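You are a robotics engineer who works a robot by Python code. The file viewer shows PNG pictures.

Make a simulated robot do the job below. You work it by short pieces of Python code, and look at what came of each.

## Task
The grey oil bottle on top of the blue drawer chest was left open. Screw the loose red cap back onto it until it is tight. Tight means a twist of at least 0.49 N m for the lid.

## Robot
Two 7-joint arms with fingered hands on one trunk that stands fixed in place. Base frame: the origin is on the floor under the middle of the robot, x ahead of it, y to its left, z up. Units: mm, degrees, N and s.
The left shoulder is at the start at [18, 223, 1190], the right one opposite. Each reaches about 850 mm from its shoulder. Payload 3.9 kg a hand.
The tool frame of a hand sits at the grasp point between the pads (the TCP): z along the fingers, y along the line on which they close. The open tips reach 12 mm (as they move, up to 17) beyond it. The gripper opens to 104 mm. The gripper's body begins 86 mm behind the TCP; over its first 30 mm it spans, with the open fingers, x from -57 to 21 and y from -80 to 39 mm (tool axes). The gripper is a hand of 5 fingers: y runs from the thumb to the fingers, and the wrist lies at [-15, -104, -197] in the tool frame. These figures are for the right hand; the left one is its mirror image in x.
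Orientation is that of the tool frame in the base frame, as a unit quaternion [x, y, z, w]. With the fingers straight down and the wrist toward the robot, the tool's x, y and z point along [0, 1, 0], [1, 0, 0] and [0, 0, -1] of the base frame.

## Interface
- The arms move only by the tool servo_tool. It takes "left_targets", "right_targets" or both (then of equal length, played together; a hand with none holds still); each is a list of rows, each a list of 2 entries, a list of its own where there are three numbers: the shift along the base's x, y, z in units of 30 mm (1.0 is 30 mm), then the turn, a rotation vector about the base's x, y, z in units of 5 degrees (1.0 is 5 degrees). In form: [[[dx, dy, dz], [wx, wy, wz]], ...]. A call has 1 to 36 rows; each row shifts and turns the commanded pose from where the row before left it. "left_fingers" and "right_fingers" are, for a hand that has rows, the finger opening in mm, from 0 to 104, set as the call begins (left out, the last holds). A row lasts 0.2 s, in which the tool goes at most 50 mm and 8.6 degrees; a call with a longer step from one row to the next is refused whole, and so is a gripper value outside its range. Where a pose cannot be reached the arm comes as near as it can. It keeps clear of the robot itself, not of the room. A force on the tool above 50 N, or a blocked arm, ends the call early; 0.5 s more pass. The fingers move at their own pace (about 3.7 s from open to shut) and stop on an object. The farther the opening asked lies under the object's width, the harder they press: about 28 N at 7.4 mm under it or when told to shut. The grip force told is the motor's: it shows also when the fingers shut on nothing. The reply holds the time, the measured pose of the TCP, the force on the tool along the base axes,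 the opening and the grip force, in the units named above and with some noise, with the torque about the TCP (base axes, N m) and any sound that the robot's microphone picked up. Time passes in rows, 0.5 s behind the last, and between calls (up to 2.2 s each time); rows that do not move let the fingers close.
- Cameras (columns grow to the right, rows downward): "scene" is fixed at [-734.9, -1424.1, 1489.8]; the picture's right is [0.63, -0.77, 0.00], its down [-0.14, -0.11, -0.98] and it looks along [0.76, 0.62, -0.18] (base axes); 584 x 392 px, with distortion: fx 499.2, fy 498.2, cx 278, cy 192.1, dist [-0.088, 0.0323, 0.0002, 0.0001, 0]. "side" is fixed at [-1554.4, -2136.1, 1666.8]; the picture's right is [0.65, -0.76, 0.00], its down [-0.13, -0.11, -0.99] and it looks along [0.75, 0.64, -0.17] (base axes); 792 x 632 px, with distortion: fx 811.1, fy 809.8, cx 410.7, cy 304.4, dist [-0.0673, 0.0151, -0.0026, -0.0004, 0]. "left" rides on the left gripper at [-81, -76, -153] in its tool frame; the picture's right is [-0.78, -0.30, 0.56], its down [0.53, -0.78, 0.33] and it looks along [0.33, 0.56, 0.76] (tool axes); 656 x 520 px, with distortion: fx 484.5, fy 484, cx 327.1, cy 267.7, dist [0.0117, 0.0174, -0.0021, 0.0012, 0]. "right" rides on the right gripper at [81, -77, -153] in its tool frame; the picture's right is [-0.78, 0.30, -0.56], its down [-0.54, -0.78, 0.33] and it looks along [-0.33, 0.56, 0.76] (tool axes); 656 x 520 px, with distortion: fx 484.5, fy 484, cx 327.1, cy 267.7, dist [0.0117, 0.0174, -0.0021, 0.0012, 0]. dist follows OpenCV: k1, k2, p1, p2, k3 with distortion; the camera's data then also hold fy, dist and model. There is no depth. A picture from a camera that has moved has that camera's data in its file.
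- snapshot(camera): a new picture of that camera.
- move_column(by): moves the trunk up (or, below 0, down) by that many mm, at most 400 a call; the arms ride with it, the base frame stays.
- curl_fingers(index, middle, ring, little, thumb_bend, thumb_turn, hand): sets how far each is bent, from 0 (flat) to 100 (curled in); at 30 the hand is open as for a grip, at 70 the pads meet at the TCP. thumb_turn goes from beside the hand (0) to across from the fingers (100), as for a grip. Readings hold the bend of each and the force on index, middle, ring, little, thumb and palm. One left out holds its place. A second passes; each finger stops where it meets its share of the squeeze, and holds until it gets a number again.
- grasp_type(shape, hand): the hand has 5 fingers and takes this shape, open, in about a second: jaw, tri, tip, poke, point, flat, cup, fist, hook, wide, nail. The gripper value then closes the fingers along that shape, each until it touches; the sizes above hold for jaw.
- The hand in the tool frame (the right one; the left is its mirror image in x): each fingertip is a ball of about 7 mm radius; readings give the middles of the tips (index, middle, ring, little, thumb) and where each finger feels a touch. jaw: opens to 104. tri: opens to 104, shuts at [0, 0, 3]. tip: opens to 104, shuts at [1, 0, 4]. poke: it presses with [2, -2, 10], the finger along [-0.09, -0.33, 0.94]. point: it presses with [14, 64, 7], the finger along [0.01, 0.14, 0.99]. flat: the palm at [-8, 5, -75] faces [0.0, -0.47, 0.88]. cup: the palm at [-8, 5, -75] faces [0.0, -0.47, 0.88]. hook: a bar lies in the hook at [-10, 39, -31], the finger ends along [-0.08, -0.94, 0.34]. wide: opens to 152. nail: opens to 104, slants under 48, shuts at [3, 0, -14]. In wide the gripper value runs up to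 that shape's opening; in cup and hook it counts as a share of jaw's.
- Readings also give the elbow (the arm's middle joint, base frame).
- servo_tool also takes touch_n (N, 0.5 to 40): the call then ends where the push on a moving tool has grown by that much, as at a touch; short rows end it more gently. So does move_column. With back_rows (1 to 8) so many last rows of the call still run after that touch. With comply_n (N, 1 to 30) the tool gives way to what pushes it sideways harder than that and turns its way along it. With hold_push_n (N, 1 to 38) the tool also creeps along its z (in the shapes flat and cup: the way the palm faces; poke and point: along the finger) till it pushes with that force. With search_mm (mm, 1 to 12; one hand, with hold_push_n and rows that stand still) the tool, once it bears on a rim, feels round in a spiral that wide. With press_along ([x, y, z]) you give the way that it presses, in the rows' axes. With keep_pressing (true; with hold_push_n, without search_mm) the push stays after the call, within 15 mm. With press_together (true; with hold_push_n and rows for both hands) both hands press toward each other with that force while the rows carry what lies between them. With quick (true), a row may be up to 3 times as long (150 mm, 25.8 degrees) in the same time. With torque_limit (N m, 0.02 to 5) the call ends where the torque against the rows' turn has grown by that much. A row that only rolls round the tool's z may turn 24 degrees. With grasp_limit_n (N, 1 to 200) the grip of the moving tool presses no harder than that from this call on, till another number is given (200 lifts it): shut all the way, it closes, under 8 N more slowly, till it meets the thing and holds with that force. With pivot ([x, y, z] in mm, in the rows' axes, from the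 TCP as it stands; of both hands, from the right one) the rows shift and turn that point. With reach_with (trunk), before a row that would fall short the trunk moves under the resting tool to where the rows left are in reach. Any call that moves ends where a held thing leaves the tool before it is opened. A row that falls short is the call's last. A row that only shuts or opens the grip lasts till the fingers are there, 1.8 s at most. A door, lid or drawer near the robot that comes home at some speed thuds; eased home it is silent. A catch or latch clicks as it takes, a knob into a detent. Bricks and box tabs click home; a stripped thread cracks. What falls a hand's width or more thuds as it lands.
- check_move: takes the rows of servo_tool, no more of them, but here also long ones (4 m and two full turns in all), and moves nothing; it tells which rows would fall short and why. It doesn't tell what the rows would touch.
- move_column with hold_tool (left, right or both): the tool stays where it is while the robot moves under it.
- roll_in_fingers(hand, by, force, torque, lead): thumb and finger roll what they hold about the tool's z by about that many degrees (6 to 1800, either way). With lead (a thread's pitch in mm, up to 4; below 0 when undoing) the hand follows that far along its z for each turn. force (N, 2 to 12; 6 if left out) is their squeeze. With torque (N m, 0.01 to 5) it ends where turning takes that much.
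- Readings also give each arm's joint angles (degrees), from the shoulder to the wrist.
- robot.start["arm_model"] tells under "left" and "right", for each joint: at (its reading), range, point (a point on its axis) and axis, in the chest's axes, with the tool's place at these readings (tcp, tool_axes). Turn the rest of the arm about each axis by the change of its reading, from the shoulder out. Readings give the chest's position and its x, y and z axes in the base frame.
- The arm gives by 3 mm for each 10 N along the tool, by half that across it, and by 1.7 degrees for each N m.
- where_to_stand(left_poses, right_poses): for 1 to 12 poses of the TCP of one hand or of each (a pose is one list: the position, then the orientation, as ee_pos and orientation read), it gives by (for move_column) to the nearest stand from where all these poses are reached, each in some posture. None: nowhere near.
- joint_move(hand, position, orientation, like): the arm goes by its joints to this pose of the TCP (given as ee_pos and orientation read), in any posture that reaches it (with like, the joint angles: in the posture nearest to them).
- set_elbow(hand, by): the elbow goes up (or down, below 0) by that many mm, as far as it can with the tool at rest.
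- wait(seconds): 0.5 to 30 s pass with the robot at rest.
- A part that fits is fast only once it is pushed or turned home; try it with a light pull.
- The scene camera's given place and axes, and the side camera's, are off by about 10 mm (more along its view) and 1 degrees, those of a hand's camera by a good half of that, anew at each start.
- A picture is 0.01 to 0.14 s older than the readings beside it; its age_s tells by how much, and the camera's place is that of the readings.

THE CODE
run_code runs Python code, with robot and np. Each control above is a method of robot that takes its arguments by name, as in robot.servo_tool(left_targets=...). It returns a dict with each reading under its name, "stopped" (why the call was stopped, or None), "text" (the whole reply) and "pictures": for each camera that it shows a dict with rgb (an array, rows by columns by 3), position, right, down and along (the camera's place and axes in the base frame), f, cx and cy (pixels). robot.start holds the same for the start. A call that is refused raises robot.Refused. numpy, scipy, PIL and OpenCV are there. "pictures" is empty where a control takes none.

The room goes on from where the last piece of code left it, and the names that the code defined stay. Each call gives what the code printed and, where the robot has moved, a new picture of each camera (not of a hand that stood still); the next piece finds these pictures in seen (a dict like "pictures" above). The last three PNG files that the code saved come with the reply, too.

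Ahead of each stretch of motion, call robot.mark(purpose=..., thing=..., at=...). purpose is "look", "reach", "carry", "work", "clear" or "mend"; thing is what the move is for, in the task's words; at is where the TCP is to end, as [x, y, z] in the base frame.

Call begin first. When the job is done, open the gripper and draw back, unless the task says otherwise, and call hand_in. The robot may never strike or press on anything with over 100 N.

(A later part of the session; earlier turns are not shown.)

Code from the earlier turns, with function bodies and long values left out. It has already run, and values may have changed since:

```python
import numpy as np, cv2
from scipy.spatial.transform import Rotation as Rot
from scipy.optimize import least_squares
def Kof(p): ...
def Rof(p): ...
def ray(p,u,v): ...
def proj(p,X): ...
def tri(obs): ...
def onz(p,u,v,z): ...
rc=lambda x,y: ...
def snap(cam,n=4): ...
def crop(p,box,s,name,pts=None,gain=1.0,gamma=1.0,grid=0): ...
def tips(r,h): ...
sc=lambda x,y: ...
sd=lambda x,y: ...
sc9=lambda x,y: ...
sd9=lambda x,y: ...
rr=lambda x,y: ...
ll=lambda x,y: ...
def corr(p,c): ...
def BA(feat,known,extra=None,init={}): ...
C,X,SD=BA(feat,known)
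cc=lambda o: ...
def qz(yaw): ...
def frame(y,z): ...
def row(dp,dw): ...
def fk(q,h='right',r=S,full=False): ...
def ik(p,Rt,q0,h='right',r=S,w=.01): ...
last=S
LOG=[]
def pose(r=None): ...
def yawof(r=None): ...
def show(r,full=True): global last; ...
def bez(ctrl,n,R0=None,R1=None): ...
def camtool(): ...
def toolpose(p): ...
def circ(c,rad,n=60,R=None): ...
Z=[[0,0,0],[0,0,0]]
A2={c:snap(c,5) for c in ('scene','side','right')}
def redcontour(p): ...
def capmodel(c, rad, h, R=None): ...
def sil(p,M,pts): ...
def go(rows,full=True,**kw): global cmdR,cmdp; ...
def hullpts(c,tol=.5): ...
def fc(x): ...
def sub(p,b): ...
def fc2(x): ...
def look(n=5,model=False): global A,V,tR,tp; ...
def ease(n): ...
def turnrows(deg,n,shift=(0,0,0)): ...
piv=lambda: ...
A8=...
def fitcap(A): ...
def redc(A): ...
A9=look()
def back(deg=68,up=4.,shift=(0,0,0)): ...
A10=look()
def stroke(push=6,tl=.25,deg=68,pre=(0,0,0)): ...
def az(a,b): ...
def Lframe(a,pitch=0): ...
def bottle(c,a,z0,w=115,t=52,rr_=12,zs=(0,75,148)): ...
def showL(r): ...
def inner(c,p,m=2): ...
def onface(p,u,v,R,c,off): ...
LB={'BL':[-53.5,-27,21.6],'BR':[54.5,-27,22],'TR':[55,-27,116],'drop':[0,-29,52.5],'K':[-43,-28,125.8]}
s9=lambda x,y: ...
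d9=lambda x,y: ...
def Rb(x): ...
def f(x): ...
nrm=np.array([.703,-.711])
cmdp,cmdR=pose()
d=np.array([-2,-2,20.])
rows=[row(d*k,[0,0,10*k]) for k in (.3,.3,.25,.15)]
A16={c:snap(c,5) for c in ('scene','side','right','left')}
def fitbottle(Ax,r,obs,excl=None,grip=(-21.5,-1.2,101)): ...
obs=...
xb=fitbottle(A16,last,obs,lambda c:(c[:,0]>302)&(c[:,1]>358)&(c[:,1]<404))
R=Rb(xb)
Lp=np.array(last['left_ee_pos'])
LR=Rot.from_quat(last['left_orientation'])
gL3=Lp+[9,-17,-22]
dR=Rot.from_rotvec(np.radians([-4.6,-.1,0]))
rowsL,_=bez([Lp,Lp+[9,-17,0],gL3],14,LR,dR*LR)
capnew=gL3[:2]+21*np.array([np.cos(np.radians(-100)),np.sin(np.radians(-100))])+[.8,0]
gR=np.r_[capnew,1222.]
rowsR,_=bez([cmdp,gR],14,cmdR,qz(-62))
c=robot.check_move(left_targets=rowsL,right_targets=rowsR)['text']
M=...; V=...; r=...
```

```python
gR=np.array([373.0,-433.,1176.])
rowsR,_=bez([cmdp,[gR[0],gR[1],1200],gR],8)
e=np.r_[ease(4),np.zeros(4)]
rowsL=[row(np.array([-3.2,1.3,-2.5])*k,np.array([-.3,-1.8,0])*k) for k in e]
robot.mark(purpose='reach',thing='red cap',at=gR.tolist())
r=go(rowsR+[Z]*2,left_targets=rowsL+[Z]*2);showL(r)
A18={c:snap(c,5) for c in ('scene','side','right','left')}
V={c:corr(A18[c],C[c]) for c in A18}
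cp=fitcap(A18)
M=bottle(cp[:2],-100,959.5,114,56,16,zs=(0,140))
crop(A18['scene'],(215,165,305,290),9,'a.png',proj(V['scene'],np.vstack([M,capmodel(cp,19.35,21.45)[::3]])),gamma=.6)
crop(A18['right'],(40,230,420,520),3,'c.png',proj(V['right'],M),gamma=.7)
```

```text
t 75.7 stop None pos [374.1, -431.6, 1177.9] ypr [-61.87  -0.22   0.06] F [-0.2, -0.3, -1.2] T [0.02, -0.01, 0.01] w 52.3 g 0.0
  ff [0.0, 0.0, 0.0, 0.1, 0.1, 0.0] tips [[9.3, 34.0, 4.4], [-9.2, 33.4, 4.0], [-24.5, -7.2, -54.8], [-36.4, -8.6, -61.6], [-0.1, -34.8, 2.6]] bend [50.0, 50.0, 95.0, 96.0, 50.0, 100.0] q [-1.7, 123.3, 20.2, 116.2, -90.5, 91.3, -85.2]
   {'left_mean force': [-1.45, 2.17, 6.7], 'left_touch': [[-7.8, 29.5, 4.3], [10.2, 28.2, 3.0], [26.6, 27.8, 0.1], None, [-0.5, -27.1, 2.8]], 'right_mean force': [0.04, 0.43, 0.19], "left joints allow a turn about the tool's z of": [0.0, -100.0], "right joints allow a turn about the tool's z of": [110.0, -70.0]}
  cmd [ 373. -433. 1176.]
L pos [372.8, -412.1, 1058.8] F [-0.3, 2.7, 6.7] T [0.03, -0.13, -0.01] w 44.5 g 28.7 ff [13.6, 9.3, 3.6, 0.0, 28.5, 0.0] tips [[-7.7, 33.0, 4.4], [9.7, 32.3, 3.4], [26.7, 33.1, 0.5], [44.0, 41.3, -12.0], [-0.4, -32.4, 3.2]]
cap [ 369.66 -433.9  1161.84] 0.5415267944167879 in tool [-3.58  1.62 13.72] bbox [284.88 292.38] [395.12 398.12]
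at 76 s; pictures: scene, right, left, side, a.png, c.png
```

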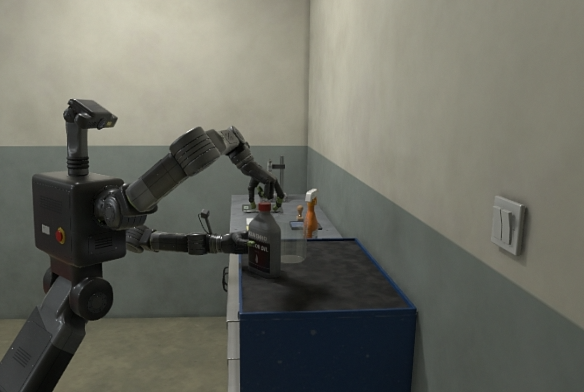

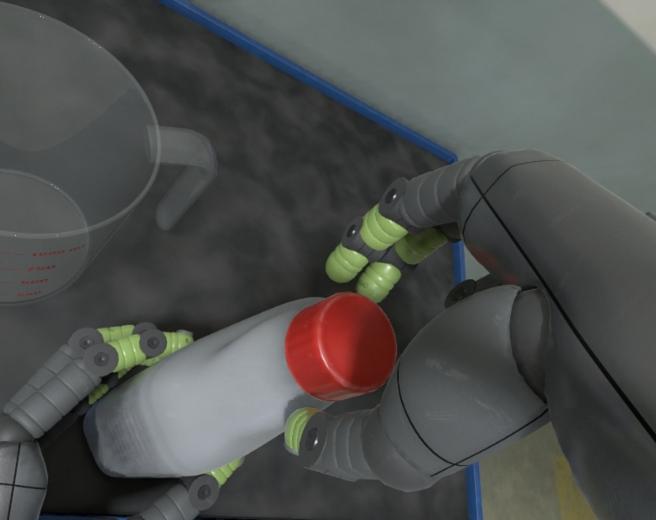

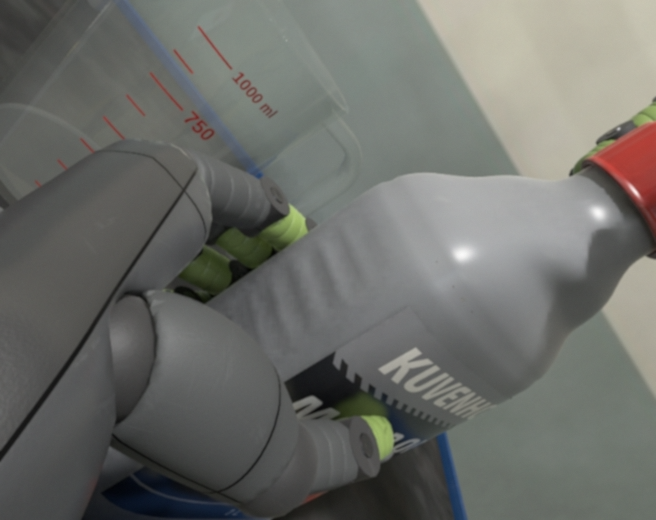

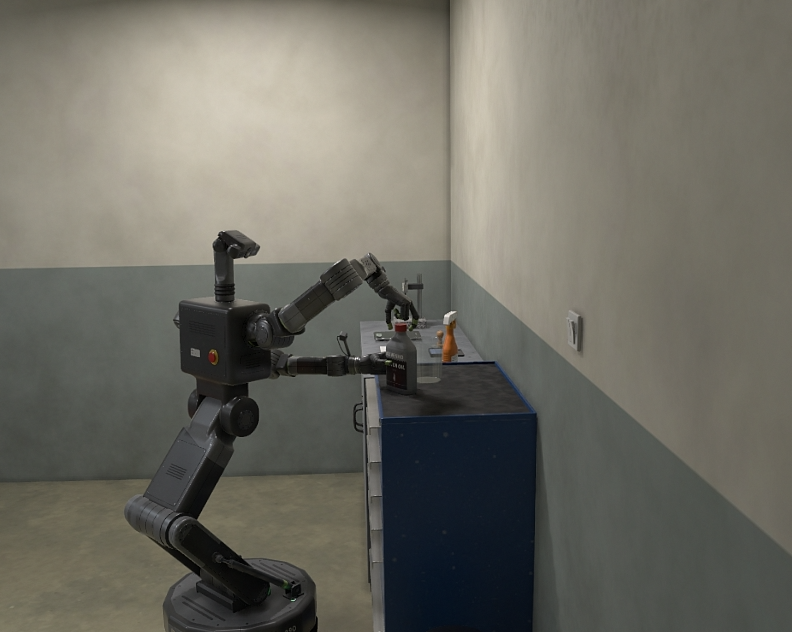

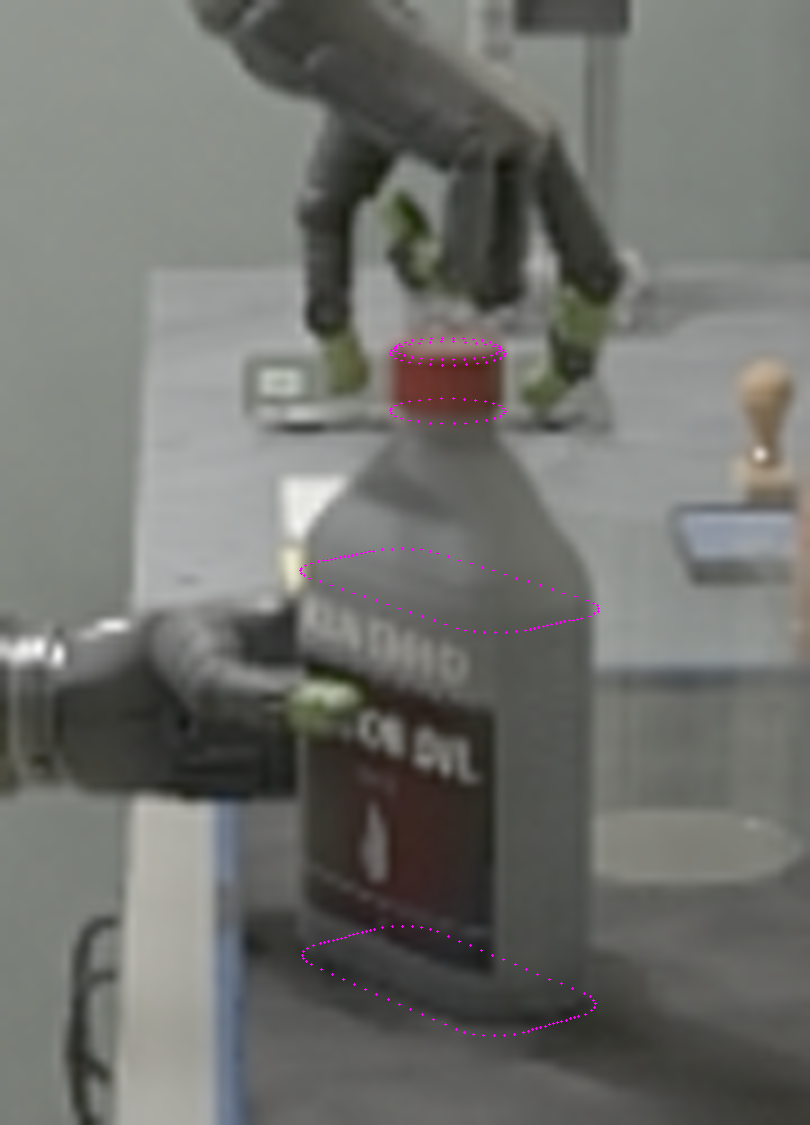

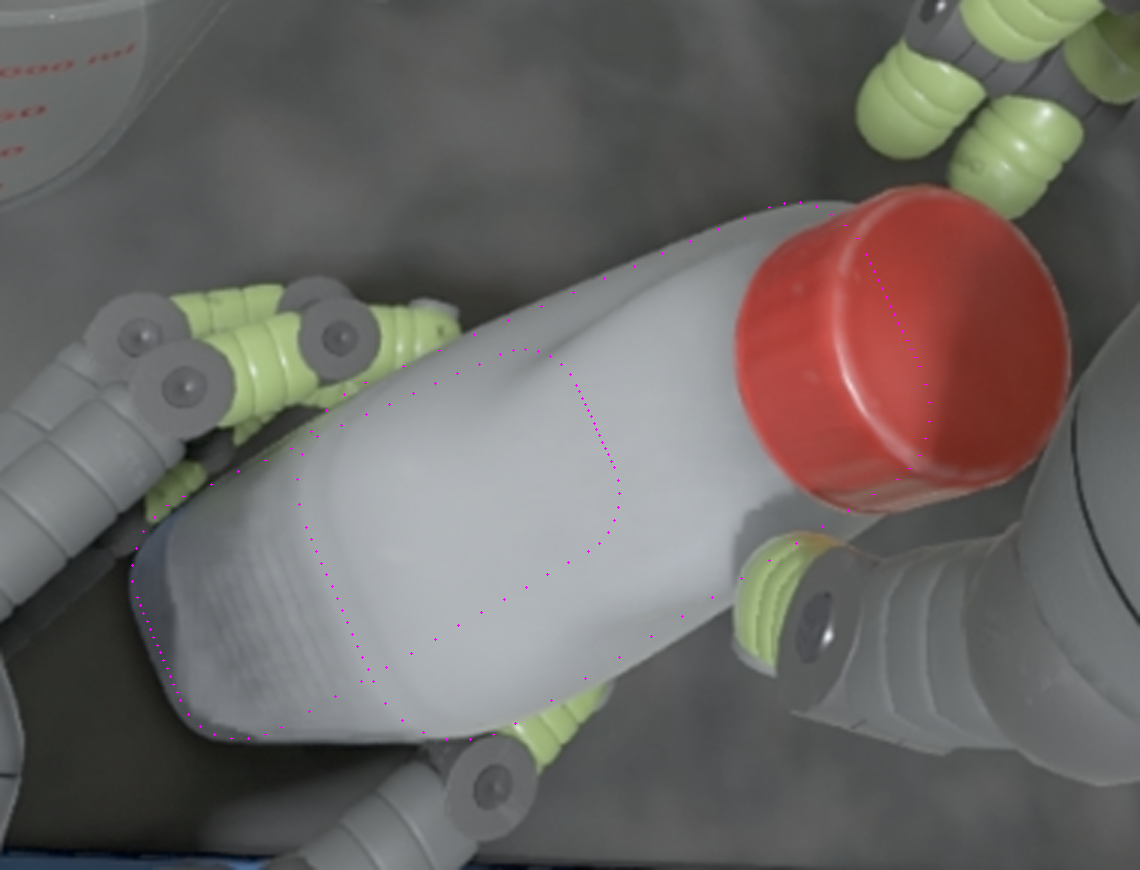

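```python
robot.mark(purpose='work',thing='red cap',at=[371.7,-433.7,1176.])
d=pose()[1].apply([-1.5,.2,0])
r=go([row(d,[0,0,0])]+[Z]*4,right_fingers=0)
hist=[]
def tw(deg,n,tl=None):
    kw={} if tl is None else {'torque_limit':float(tl)}
    r=go([row([0,0,0],[0,0,-deg/n])]*n,pivot=piv(),**kw);print('   L',r['left_ft_force'],r['left_wrist_torque'])
    hist.append((yawof()[0],r['right_wrist_torque'][2]));return r
if r['stopped'] is None and r['right_gripper_force']>20:
    r=tw(8,4,.6)
    for i in range(4):
        t=r['right_wrist_torque'][2]
        if r['stopped'] or t>.6 or abs(r['right_fingertips'][4][0])>6 or (len(hist)>1 and t-hist[-2][1]<.02): break
        r=tw(4,2,max(.66-t,.1))
print(hist)
```

```text
t 78.0 stop None pos [374.4, -432.0, 1176.8] ypr [-62.12  -0.11   0.03] F [-1.5, 2.3, 1.1] T [0.02, 0.03, -0.05] w 28.5 g 28.0
  ff [12.2, 13.5, 0.1, 0.0, 26.6, 0.1] tips [[9.0, 21.3, 4.4], [-8.5, 21.6, 4.1], [-25.6, -6.1, -64.0], [-37.6, -6.1, -69.8], [0.5, -23.4, 3.3]] bend [59.0, 59.0, 100.0, 100.0, 57.0, 100.0] q [-1.6, 123.1, 20.0, 116.1, -90.6, 91.3, -85.4]
   {'left_mean force': [-1.45, 1.81, 7.03], 'left_touch': [[-7.2, 29.2, 4.0], [10.0, 28.9, 2.9], [27.0, 28.0, -0.7], None, [-0.4, -28.6, 2.4]], 'right_mean force': [-0.07, 0.65, 0.47], 'right_touch': [[8.5, 17.3, 3.8], [-6.9, 18.2, 3.8], None, None, [-0.5, -20.5, 2.8]], "right joints allow a turn about the tool's z of": [110.0, -70.0]}
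  cmd [ 371.77 -433.88 1175.99]
t 79.3 stop None pos [374.3, -432.1, 1176.4] ypr [-69.61  -0.15  -0.21] F [1.1, 2.0, 4.5] T [-0.03, -0.01, 0.11] w 27.0 g 27.6
  ff [11.9, 13.9, 0.1, 0.0, 27.7, 0.0] tips [[10.2, 20.3, 3.6], [-8.9, 21.9, 4.3], [-24.7, -4.4, -64.7], [-37.6, -6.1, -69.8], [-3.1, -24.0, 3.3]] bend [60.0, 58.0, 100.0, 100.0, 58.0, 100.0] q [-4.2, 126.4, 20.3, 114.7, -88.6, 93.2, -78.2]
   {'left_touch': [[-6.9, 29.1, 3.6], [10.7, 29.5, 2.9], [27.0, 28.5, 0.9], None, [-0.5, -28.0, 3.0]], 'right_touch': [[7.7, 15.8, 3.9], [-7.6, 19.0, 3.5], None, None, [-3.1, -20.1, 3.8]], "right joints allow a turn about the tool's z of": [100.0, -80.0]}
  cmd [ 371.77 -433.88 1175.99]
   L [-0.6, -0.6, 6.0] [0.03, -0.19, -0.13]
t 80.1 stop None pos [374.1, -432.4, 1176.4] ypr [-73.68  -0.24  -0.08] F [0.8, 2.6, 3.3] T [0.02, -0.01, 0.29] w 26.7 g 28.0
  ff [12.5, 12.1, 0.0, 0.0, 27.4, 0.0] tips [[10.2, 20.3, 3.6], [-8.9, 21.9, 4.3], [-24.7, -4.4, -64.7], [-37.6, -6.1, -69.8], [-3.1, -24.0, 3.3]] bend [60.0, 58.0, 100.0, 100.0, 58.0, 100.0] q [-5.3, 127.9, 20.4, 113.8, -87.2, 94.2, -74.7]
   {'left_touch': [[-7.7, 28.5, 4.4], [10.9, 29.3, 2.7], [26.7, 28.1, 0.2], None, [0.4, -27.9, 3.4]], 'right_touch': [[8.0, 16.9, 4.3], [-7.2, 19.6, 4.0], None, None, [-3.4, -19.6, 2.7]], "right joints allow a turn about the tool's z of": [100.0, -80.0]}
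  cmd [ 371.77 -433.88 1175.99]
   L [-0.2, -2.9, 6.5] [-0.01, -0.2, -0.24]
t 80.9 stop None pos [373.5, -433.1, 1176.4] ypr [-77.26   0.24   0.09] F [0.6, 1.8, 3.0] T [0.02, -0.01, 0.38] w 25.8 g 28.0
  ff [13.4, 12.1, 0.0, 0.0, 27.5, 0.0] tips [[10.1, 19.4, 2.1], [-8.9, 21.9, 4.3], [-24.7, -4.4, -64.7], [-37.6, -6.1, -69.8], [-4.2, -24.4, 3.9]] bend [60.0, 58.0, 100.0, 100.0, 58.0, 100.0] q [-6.7, 129.4, 20.6, 112.4, -85.7, 95.2, -71.9]
   {'left_touch': [[-7.0, 28.6, 4.2], [11.2, 29.3, 3.6], [27.2, 27.9, 0.5], None, [-0.2, -28.3, 3.6]], 'right_touch': [[7.5, 16.2, 3.9], [-6.9, 19.3, 3.7], None, None, [-4.0, -20.0, 2.9]], "right joints allow a turn about the tool's z of": [100.0, -90.0]}
  cmd [ 371.77 -433.88 1175.99]
   L [0.2, -2.4, 5.6] [0.0, -0.21, -0.32]
t 81.6 stop None pos [373.5, -433.2, 1176.5] ypr [-81.05  -0.01  -0.11] F [-0.1, 1.0, 3.3] T [-0.02, -0.01, 0.5] w 25.5 g 28.3
  ff [15.4, 12.9, 0.0, 0.1, 26.8, 0.1] tips [[9.3, 20.3, 3.7], [-8.9, 22.8, 3.9], [-24.7, -4.4, -64.7], [-37.6, -6.1, -69.8], [-4.2, -24.4, 3.9]] bend [61.0, 58.0, 100.0, 100.0, 58.0, 100.0] q [-7.9, 130.9, 20.8, 111.4, -84.2, 96.2, -68.7]
   {'left_touch': [[-7.1, 29.8, 3.5], [11.1, 29.7, 4.3], [27.4, 28.2, 0.3], None, [-0.2, -27.2, 3.7]], 'right_touch': [[8.2, 16.2, 3.7], [-7.3, 19.4, 3.7], None, None, [-3.5, -19.5, 2.6]], "right joints allow a turn about the tool's z of": [90.0, -90.0]}
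  cmd [ 371.77 -433.88 1175.99]
   L [-0.3, -1.0, 6.5] [-0.01, -0.17, -0.52]
t 82.4 stop None pos [373.7, -432.6, 1176.4] ypr [-84.61  -0.23   0.01] F [0.0, -1.4, 3.0] T [-0.03, 0.01, 0.64] w 25.6 g 28.4
  ff [19.5, 14.3, 0.2, 0.0, 28.2, 0.0] tips [[7.6, 19.4, 3.4], [-8.9, 22.8, 3.9], [-24.7, -4.4, -64.7], [-37.6, -6.1, -69.8], [-3.7, -23.4, 2.3]] bend [60.0, 58.0, 100.0, 100.0, 58.0, 100.0] q [-9.0, 132.2, 20.9, 110.5, -82.9, 96.9, -65.6]
   {'left_touch': [[-7.3, 29.8, 4.1], [11.1, 29.0, 4.3], [27.3, 29.2, -0.3], None, [-0.1, -27.4, 2.9]], 'right_touch': [[6.1, 17.1, 3.8], [-7.1, 19.2, 3.0], None, None, [-4.0, -19.2, 3.1]], "right joints allow a turn about the tool's z of": [90.0, -90.0]}
  cmd [ 371.77 -433.88 1175.99]
   L [-0.3, -0.1, 5.1] [0.03, -0.19, -0.56]
[(np.float64(-69.60586368788877), 0.11), (np.float64(-73.67515265174197), 0.29), (np.float64(-77.25654074797814), 0.38), (np.float64(-81.05319599093872), 0.5), (np.float64(-84.61275641191057), 0.64)]
at 82 s; pictures: scene, right, side
```

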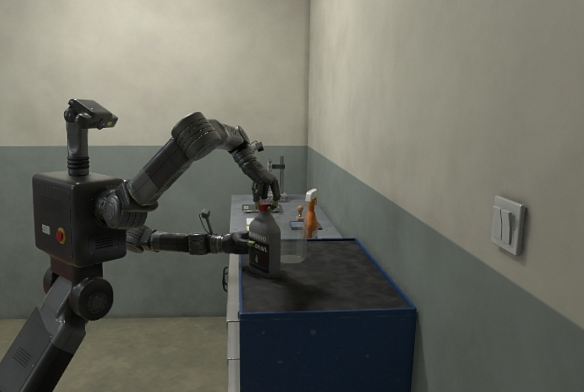

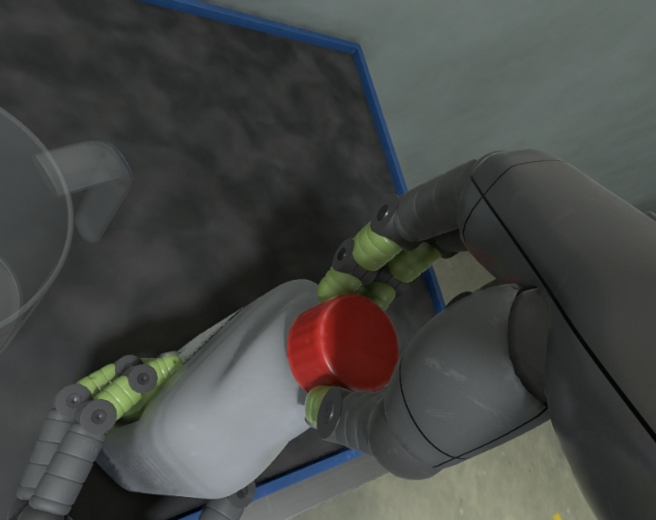

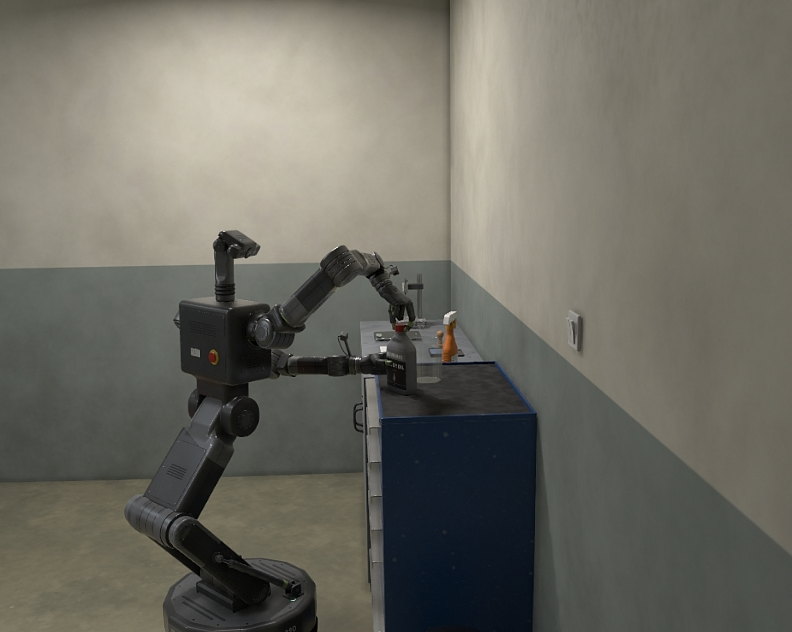

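```python
r=show(robot.wait(seconds=.5));showL(r)
for nm,Ax in(('mat',A2),('67',A8),('135',A9),('203',A10),('seated',A18)):
    v=corr(Ax['right'],C['right']);tp,tR=toolpose(Ax['right']);c=hullpts(redcontour(Ax['right']))[::6]
    o=least_squares(lambda x:sil(v,capmodel(x[:3],19.35,21.45,Rot.from_rotvec(np.radians([x[3],x[4],0]))),c),np.r_[tp-[0,0,14],0,0])
    print(nm,o.x[:3],'tilt in tool axes',tR.inv().apply([o.x[3],o.x[4],0]),np.std(o.fun))
print([x['text'] for x in LOG if 'crack' in x['text'] or 'sound' in x['text'] or 'thud' in x['text']])
A19={c:snap(c,4) for c in ('scene','side','right','left')}
crop(A19['left'],(456,60,656,330),4,'a.png',gamma=.8)
M=bottle([370,-434],-102,959.5,114,56,16,zs=(0,140))
crop(A19['right'],(40,230,420,520),3,'c.png',proj(corr(A19['right'],C['right']),M),gamma=.7)
```

```text
t 82.9 stop None pos [373.7, -432.6, 1176.4] ypr [-84.61  -0.23   0.01] F [-0.2, -1.7, 2.8] T [-0.02, -0.03, 0.61] w 25.6 g 27.8
  ff [19.5, 14.5, 0.1, 0.1, 28.3, 0.0] tips [[7.6, 19.4, 3.4], [-8.9, 22.8, 3.9], [-24.7, -4.4, -64.7], [-37.6, -6.1, -69.8], [-3.7, -23.4, 2.3]] bend [60.0, 58.0, 100.0, 100.0, 58.0, 100.0] q [-9.0, 132.2, 20.9, 110.5, -82.9, 96.9, -65.5]
   {'left_mean force': [-0.08, -0.47, 5.31], 'left_touch': [[-7.4, 30.5, 4.5], [11.1, 29.0, 3.4], [27.2, 28.8, -0.2], None, [0.2, -27.2, 2.7]], 'right_mean force': [0.26, -1.2, 2.3], 'right_touch': [[6.4, 16.7, 2.7], [-8.0, 18.9, 4.6], None, None, [-4.2, -19.4, 1.9]]}
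L pos [374.1, -414.3, 1062.3] F [0.0, 0.3, 6.2] T [-0.02, -0.22, -0.59] w 44.9 g 27.9 ff [14.4, 9.4, 4.5, 0.0, 28.9, 0.1] tips [[-7.0, 33.6, 4.4], [11.8, 33.4, 4.9], [26.7, 33.1, 0.5], [44.0, 41.3, -12.0], [-0.4, -32.4, 3.2]]
mat [ 324.14 -537.52  959.21] tilt in tool axes [1.21 0.38 0.01] 0.40359104086052056
67 [ 503.68 -665.47 1164.18] tilt in tool axes [-1.34 -2.29 -0.  ] 0.6484501555489017
135 [ 504.21 -665.24 1162.48] tilt in tool axes [-0.96 -2.05 -0.01] 0.6999975579832588
203 [ 501.42 -665.14 1162.54] tilt in tool axes [-1.49 -2.7  -0.  ] 0.660846312144962
seated [ 369.57 -434.64 1161.45] tilt in tool axes [-2.78 -1.94 -0.  ] 0.469824070686818
[]
at 83 s; pictures: scene, side, a.png, c.png
```

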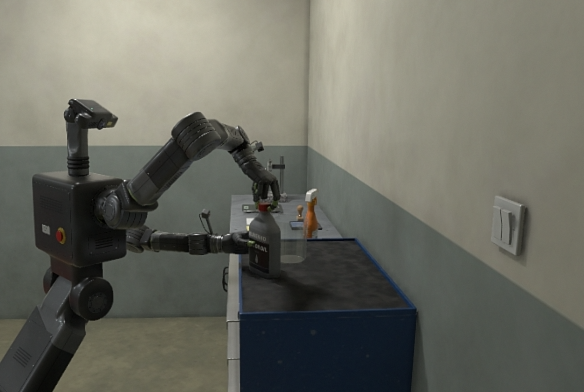

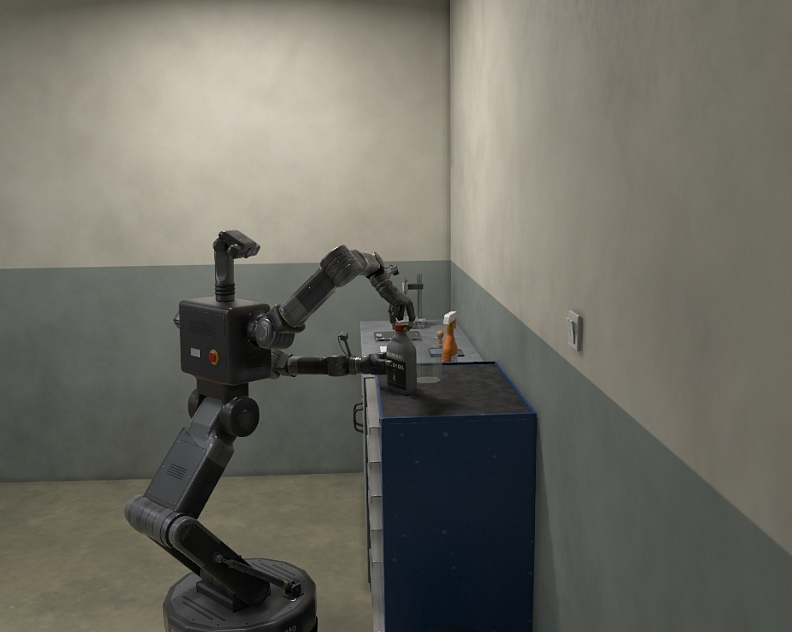

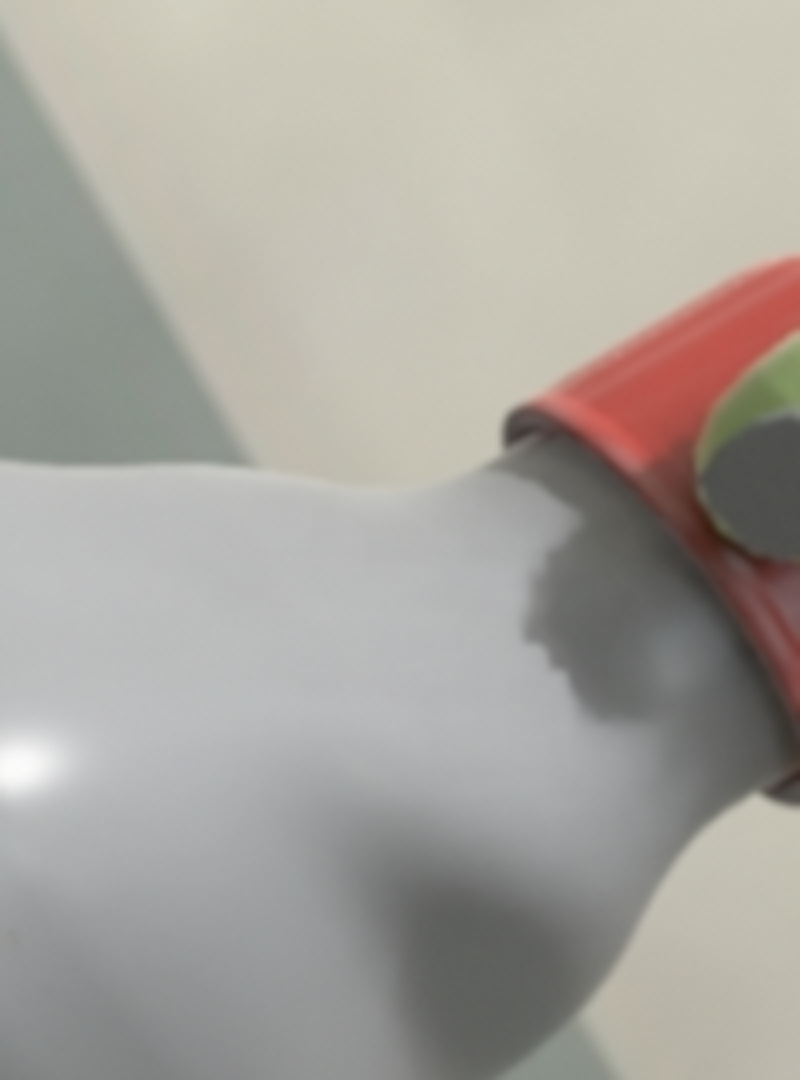

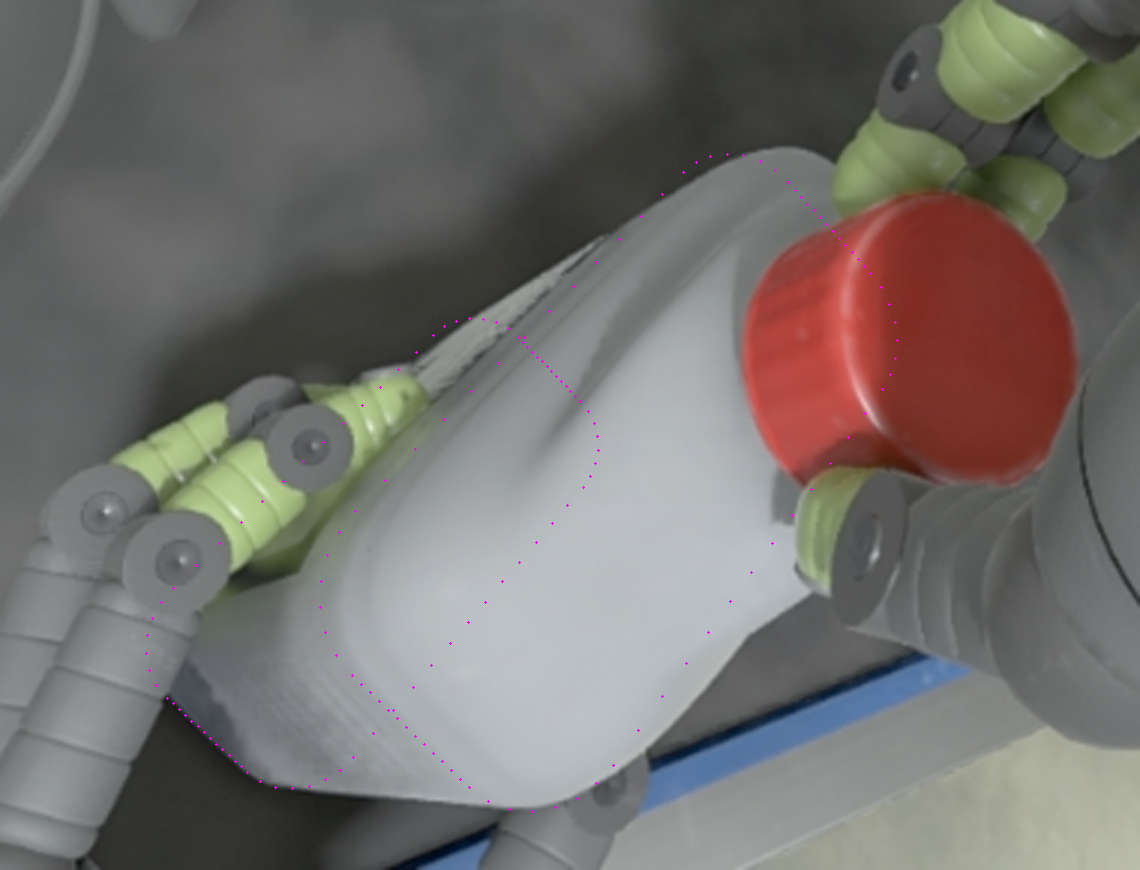

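```python
p=pose()[0]
for yw in(-33,-38,-43,-48):
    rows=[row([0,0,0],[0,0,14])]+[row([0,0,22],[0,0,0])]+bez([p+[0,0,22],[385,-600,1198],[505,-662,1198]],20,qz(-72),qz(yw))[0]+[row([0,0,-22],[0,0,0]),row([0,0,50],[0,0,0])]
    print(yw,robot.check_move(right_targets=rows)['text'].split('\n')[0])
```

```text
-33 every row is in reach
-38 every row is in reach
-43 every row is in reach
-48 every row is in reach
at 83 s; pictures: scene, side
```

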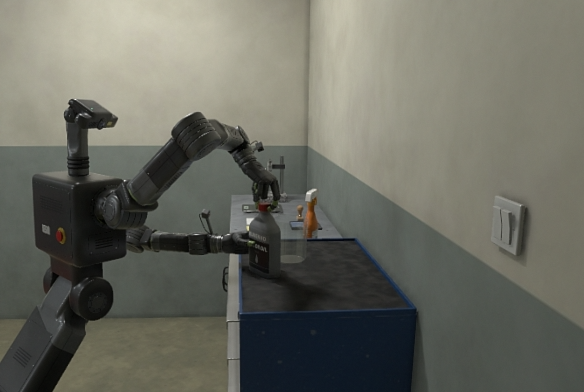

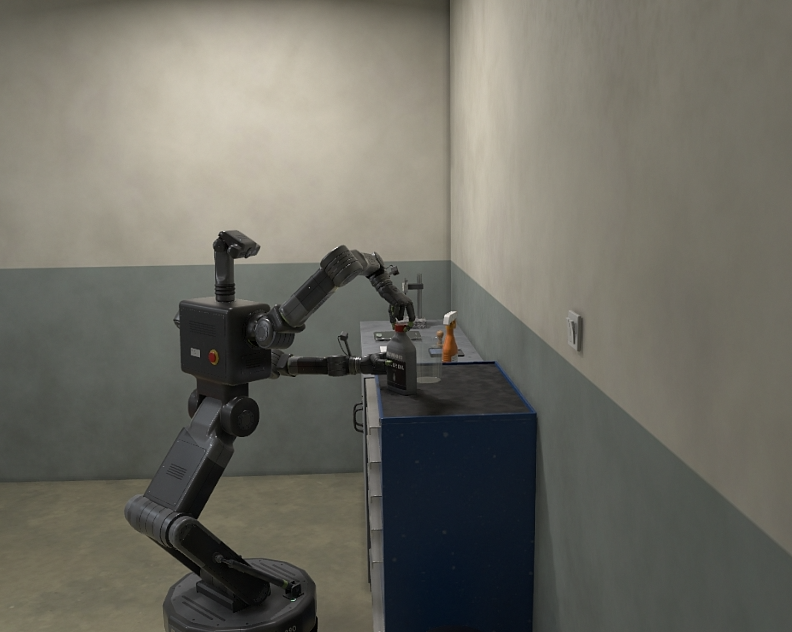

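```python
robot.mark(purpose='work',thing='red cap',at=pose()[0].tolist())
r=go([row([0,0,0],[0,0,3])]*3,left_targets=[row([0,0,2],[0,0,0])]*3);showL(r)
if abs(r['right_wrist_torque'][2])<.33:
    Lp=np.array(last['left_ee_pos']);LR=Rot.from_quat(last['left_orientation'])
    bk=-np.array([np.cos(np.radians(-100)),np.sin(np.radians(-100)),0])
    gL4=Lp+bk*125+[-8,0,25]
    rowsL,_=bez([Lp,Lp+bk*70,gL4],8)
    c=robot.check_move(left_targets=rowsL)['text'];print(c)
    robot.mark(purpose='clear',thing='grey oil bottle',at=gL4.tolist())
    r=show(robot.servo_tool(left_targets=[Z]*2+rowsL,left_fingers=82));showL(r)
    A20={c:snap(c,4) for c in ('scene','right')}
    cp=fitcap(A20)
    M=bottle(cp[:2],-103,959.5,114,56,16,zs=(0,140))
    crop(A20['right'],(40,230,420,520),3,'c.png',proj(corr(A20['right'],C['right']),M),gamma=.7)
```

```text
t 84.0 stop None pos [374.1, -432.8, 1177.8] ypr [-75.86  -0.2    0.26] F [-0.4, 0.4, 3.6] T [0.03, -0.02, 0.53] w 26.3 g 28.1
  ff [18.8, 13.8, 0.1, 0.1, 27.5, 0.0] tips [[8.2, 20.8, 4.4], [-9.1, 21.0, 3.7], [-24.7, -4.4, -64.7], [-37.6, -6.1, -69.8], [2.0, -24.8, 3.1]] bend [60.0, 59.0, 100.0, 100.0, 56.0, 100.0] q [-6.6, 128.5, 21.4, 113.0, -86.4, 95.2, -72.7]
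   {'left_touch': [[-5.9, 29.7, 4.4], [11.0, 29.7, 4.3], [26.9, 29.6, -0.1], None, [1.5, -26.8, 2.7]], 'right_touch': [[5.4, 16.6, 4.3], [-7.5, 18.4, 3.3], None, None, [1.4, -19.5, 2.7]], "left joints allow a turn about the tool's z of": [0.0, -100.0], "right joints allow a turn about the tool's z of": [90.0, -90.0]}
  cmd [ 371.77 -433.88 1175.99]
L pos [374.9, -412.7, 1062.6] F [-0.6, -2.5, 0.0] T [-0.01, -0.04, -0.56] w 45.0 g 28.2 ff [14.4, 9.6, 4.6, 0.0, 28.6, 0.1] tips [[-5.8, 33.8, 3.4], [11.9, 33.5, 4.5], [27.5, 32.8, -0.3], [44.0, 41.3, -12.0], [1.0, -31.5, 2.3]]
at 84 s; pictures: scene, right, side
```

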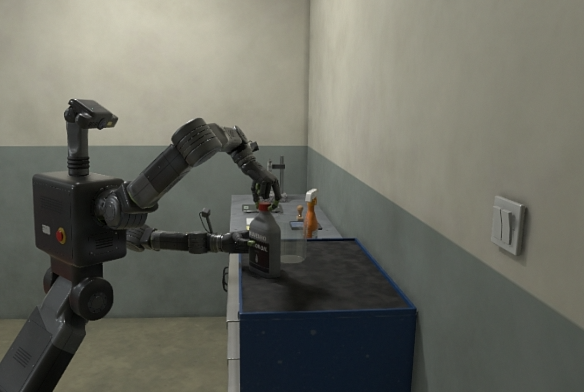

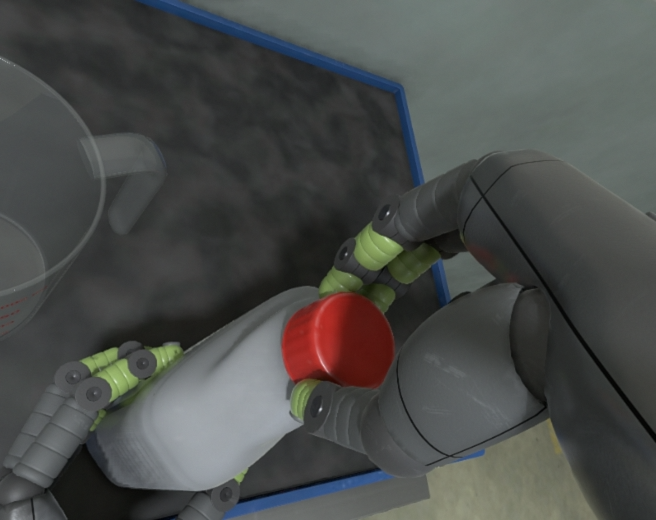

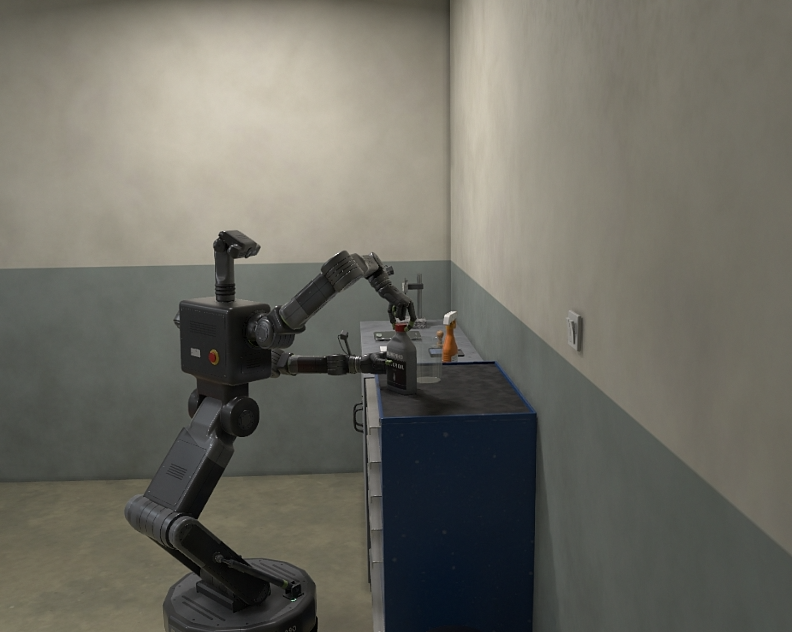

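```python
r=show(robot.wait(seconds=1.0));showL(r)
```

```text
t 85.0 stop None pos [374.2, -432.7, 1177.8] ypr [-75.86  -0.2    0.26] F [-0.3, -0.2, 3.6] T [0.06, -0.01, 0.48] w 26.1 g 27.9
  ff [18.8, 14.2, 0.0, 0.1, 27.4, 0.0] tips [[8.2, 20.8, 4.4], [-9.1, 21.0, 3.7], [-24.7, -4.4, -64.7], [-37.6, -6.1, -69.8], [2.0, -24.8, 3.1]] bend [60.0, 59.0, 100.0, 100.0, 56.0, 100.0] q [-6.6, 128.5, 21.4, 113.0, -86.3, 95.2, -72.6]
   {'left_mean force': [-0.34, -1.91, -0.12], 'left_touch': [[-6.1, 29.3, 4.8], [11.9, 29.1, 4.4], [27.3, 28.8, -0.2], None, [0.9, -27.4, 3.0]], 'right_mean force': [-0.41, 1.08, 3.29], 'right_touch': [[6.1, 17.4, 3.8], [-7.3, 17.9, 4.2], None, None, [0.7, -19.7, 3.5]]}
L pos [375.0, -412.7, 1062.5] F [-0.6, -2.0, 1.1] T [0.05, 0.0, -0.53] w 44.9 g 27.9 ff [14.0, 9.0, 4.6, 0.0, 28.4, 0.1] tips [[-5.8, 33.8, 3.4], [10.6, 34.4, 3.4], [27.5, 32.8, -0.3], [44.0, 41.3, -12.0], [1.0, -31.5, 2.3]]
at 85 s; pictures: scene, side
```

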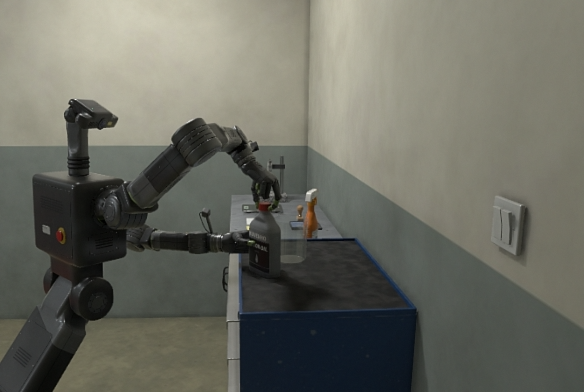

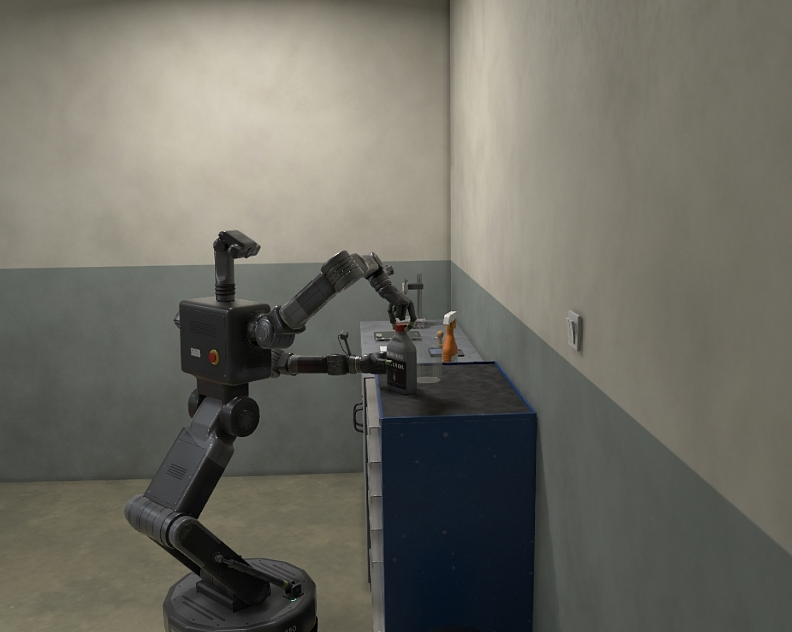

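```python
robot.mark(purpose='reach',thing='grey oil bottle',at=pose()[0].tolist())
r=go([Z,Z]+[row([0,0,-.3],[0,0,-4])]*2,right_fingers=48);showL(r)
A20={c:snap(c,4) for c in ('scene','right')}
cp=fitcap(A20)
M=bottle(cp[:2],-100,959.5,114,56,16,zs=(0,140))
crop(A20['right'],(40,230,420,520),3,'c.png',proj(corr(A20['right'],C['right']),M),gamma=.7)
crop(A20['scene'],(215,165,305,290),9,'a.png',proj(corr(A20['scene'],C['scene']),np.vstack([M,capmodel(cp,19.35,21.45)[::3]])),gamma=.6)
```

```text
t 87.8 stop None pos [373.0, -432.4, 1176.0] ypr [-84.96   0.12   0.11] F [0.8, 0.8, -0.5] T [0.02, 0.01, -0.01] w 47.4 g 0.0
  ff [0.1, 0.0, 0.1, 0.0, 0.0, 0.1] tips [[8.9, 30.9, 3.7], [-9.2, 30.8, 4.5], [-25.3, -7.2, -56.1], [-37.3, -7.9, -62.3], [-0.3, -32.9, 3.3]] bend [51.0, 52.0, 95.0, 96.0, 52.0, 100.0] q [-9.3, 131.9, 21.5, 110.6, -82.8, 97.7, -65.3]
   {'left_touch': [[-5.7, 29.1, 4.4], [11.7, 29.0, 3.5], [27.6, 29.0, 0.0], None, [0.8, -26.5, 2.8]], "right joints allow a turn about the tool's z of": [90.0, -90.0]}
  cmd [ 371.77 -433.88 1175.39]
L pos [375.9, -411.7, 1062.0] F [0.0, -0.2, -0.1] T [0.08, -0.08, -0.04] w 44.8 g 28.2 ff [14.1, 9.1, 4.0, 0.0, 26.8, 0.0] tips [[-6.1, 33.1, 3.2], [11.2, 33.0, 3.5], [27.5, 32.8, -0.3], [44.0, 41.3, -12.0], [-0.1, -31.5, 2.7]]
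cap [ 372.43 -434.27 1161.68] 0.6337477506987231 in tool [ 0.63  1.24 11.87] bbox [278.12 286.62] [390.38 392.12]
at 88 s; pictures: scene, right, side, c.png, a.png
```

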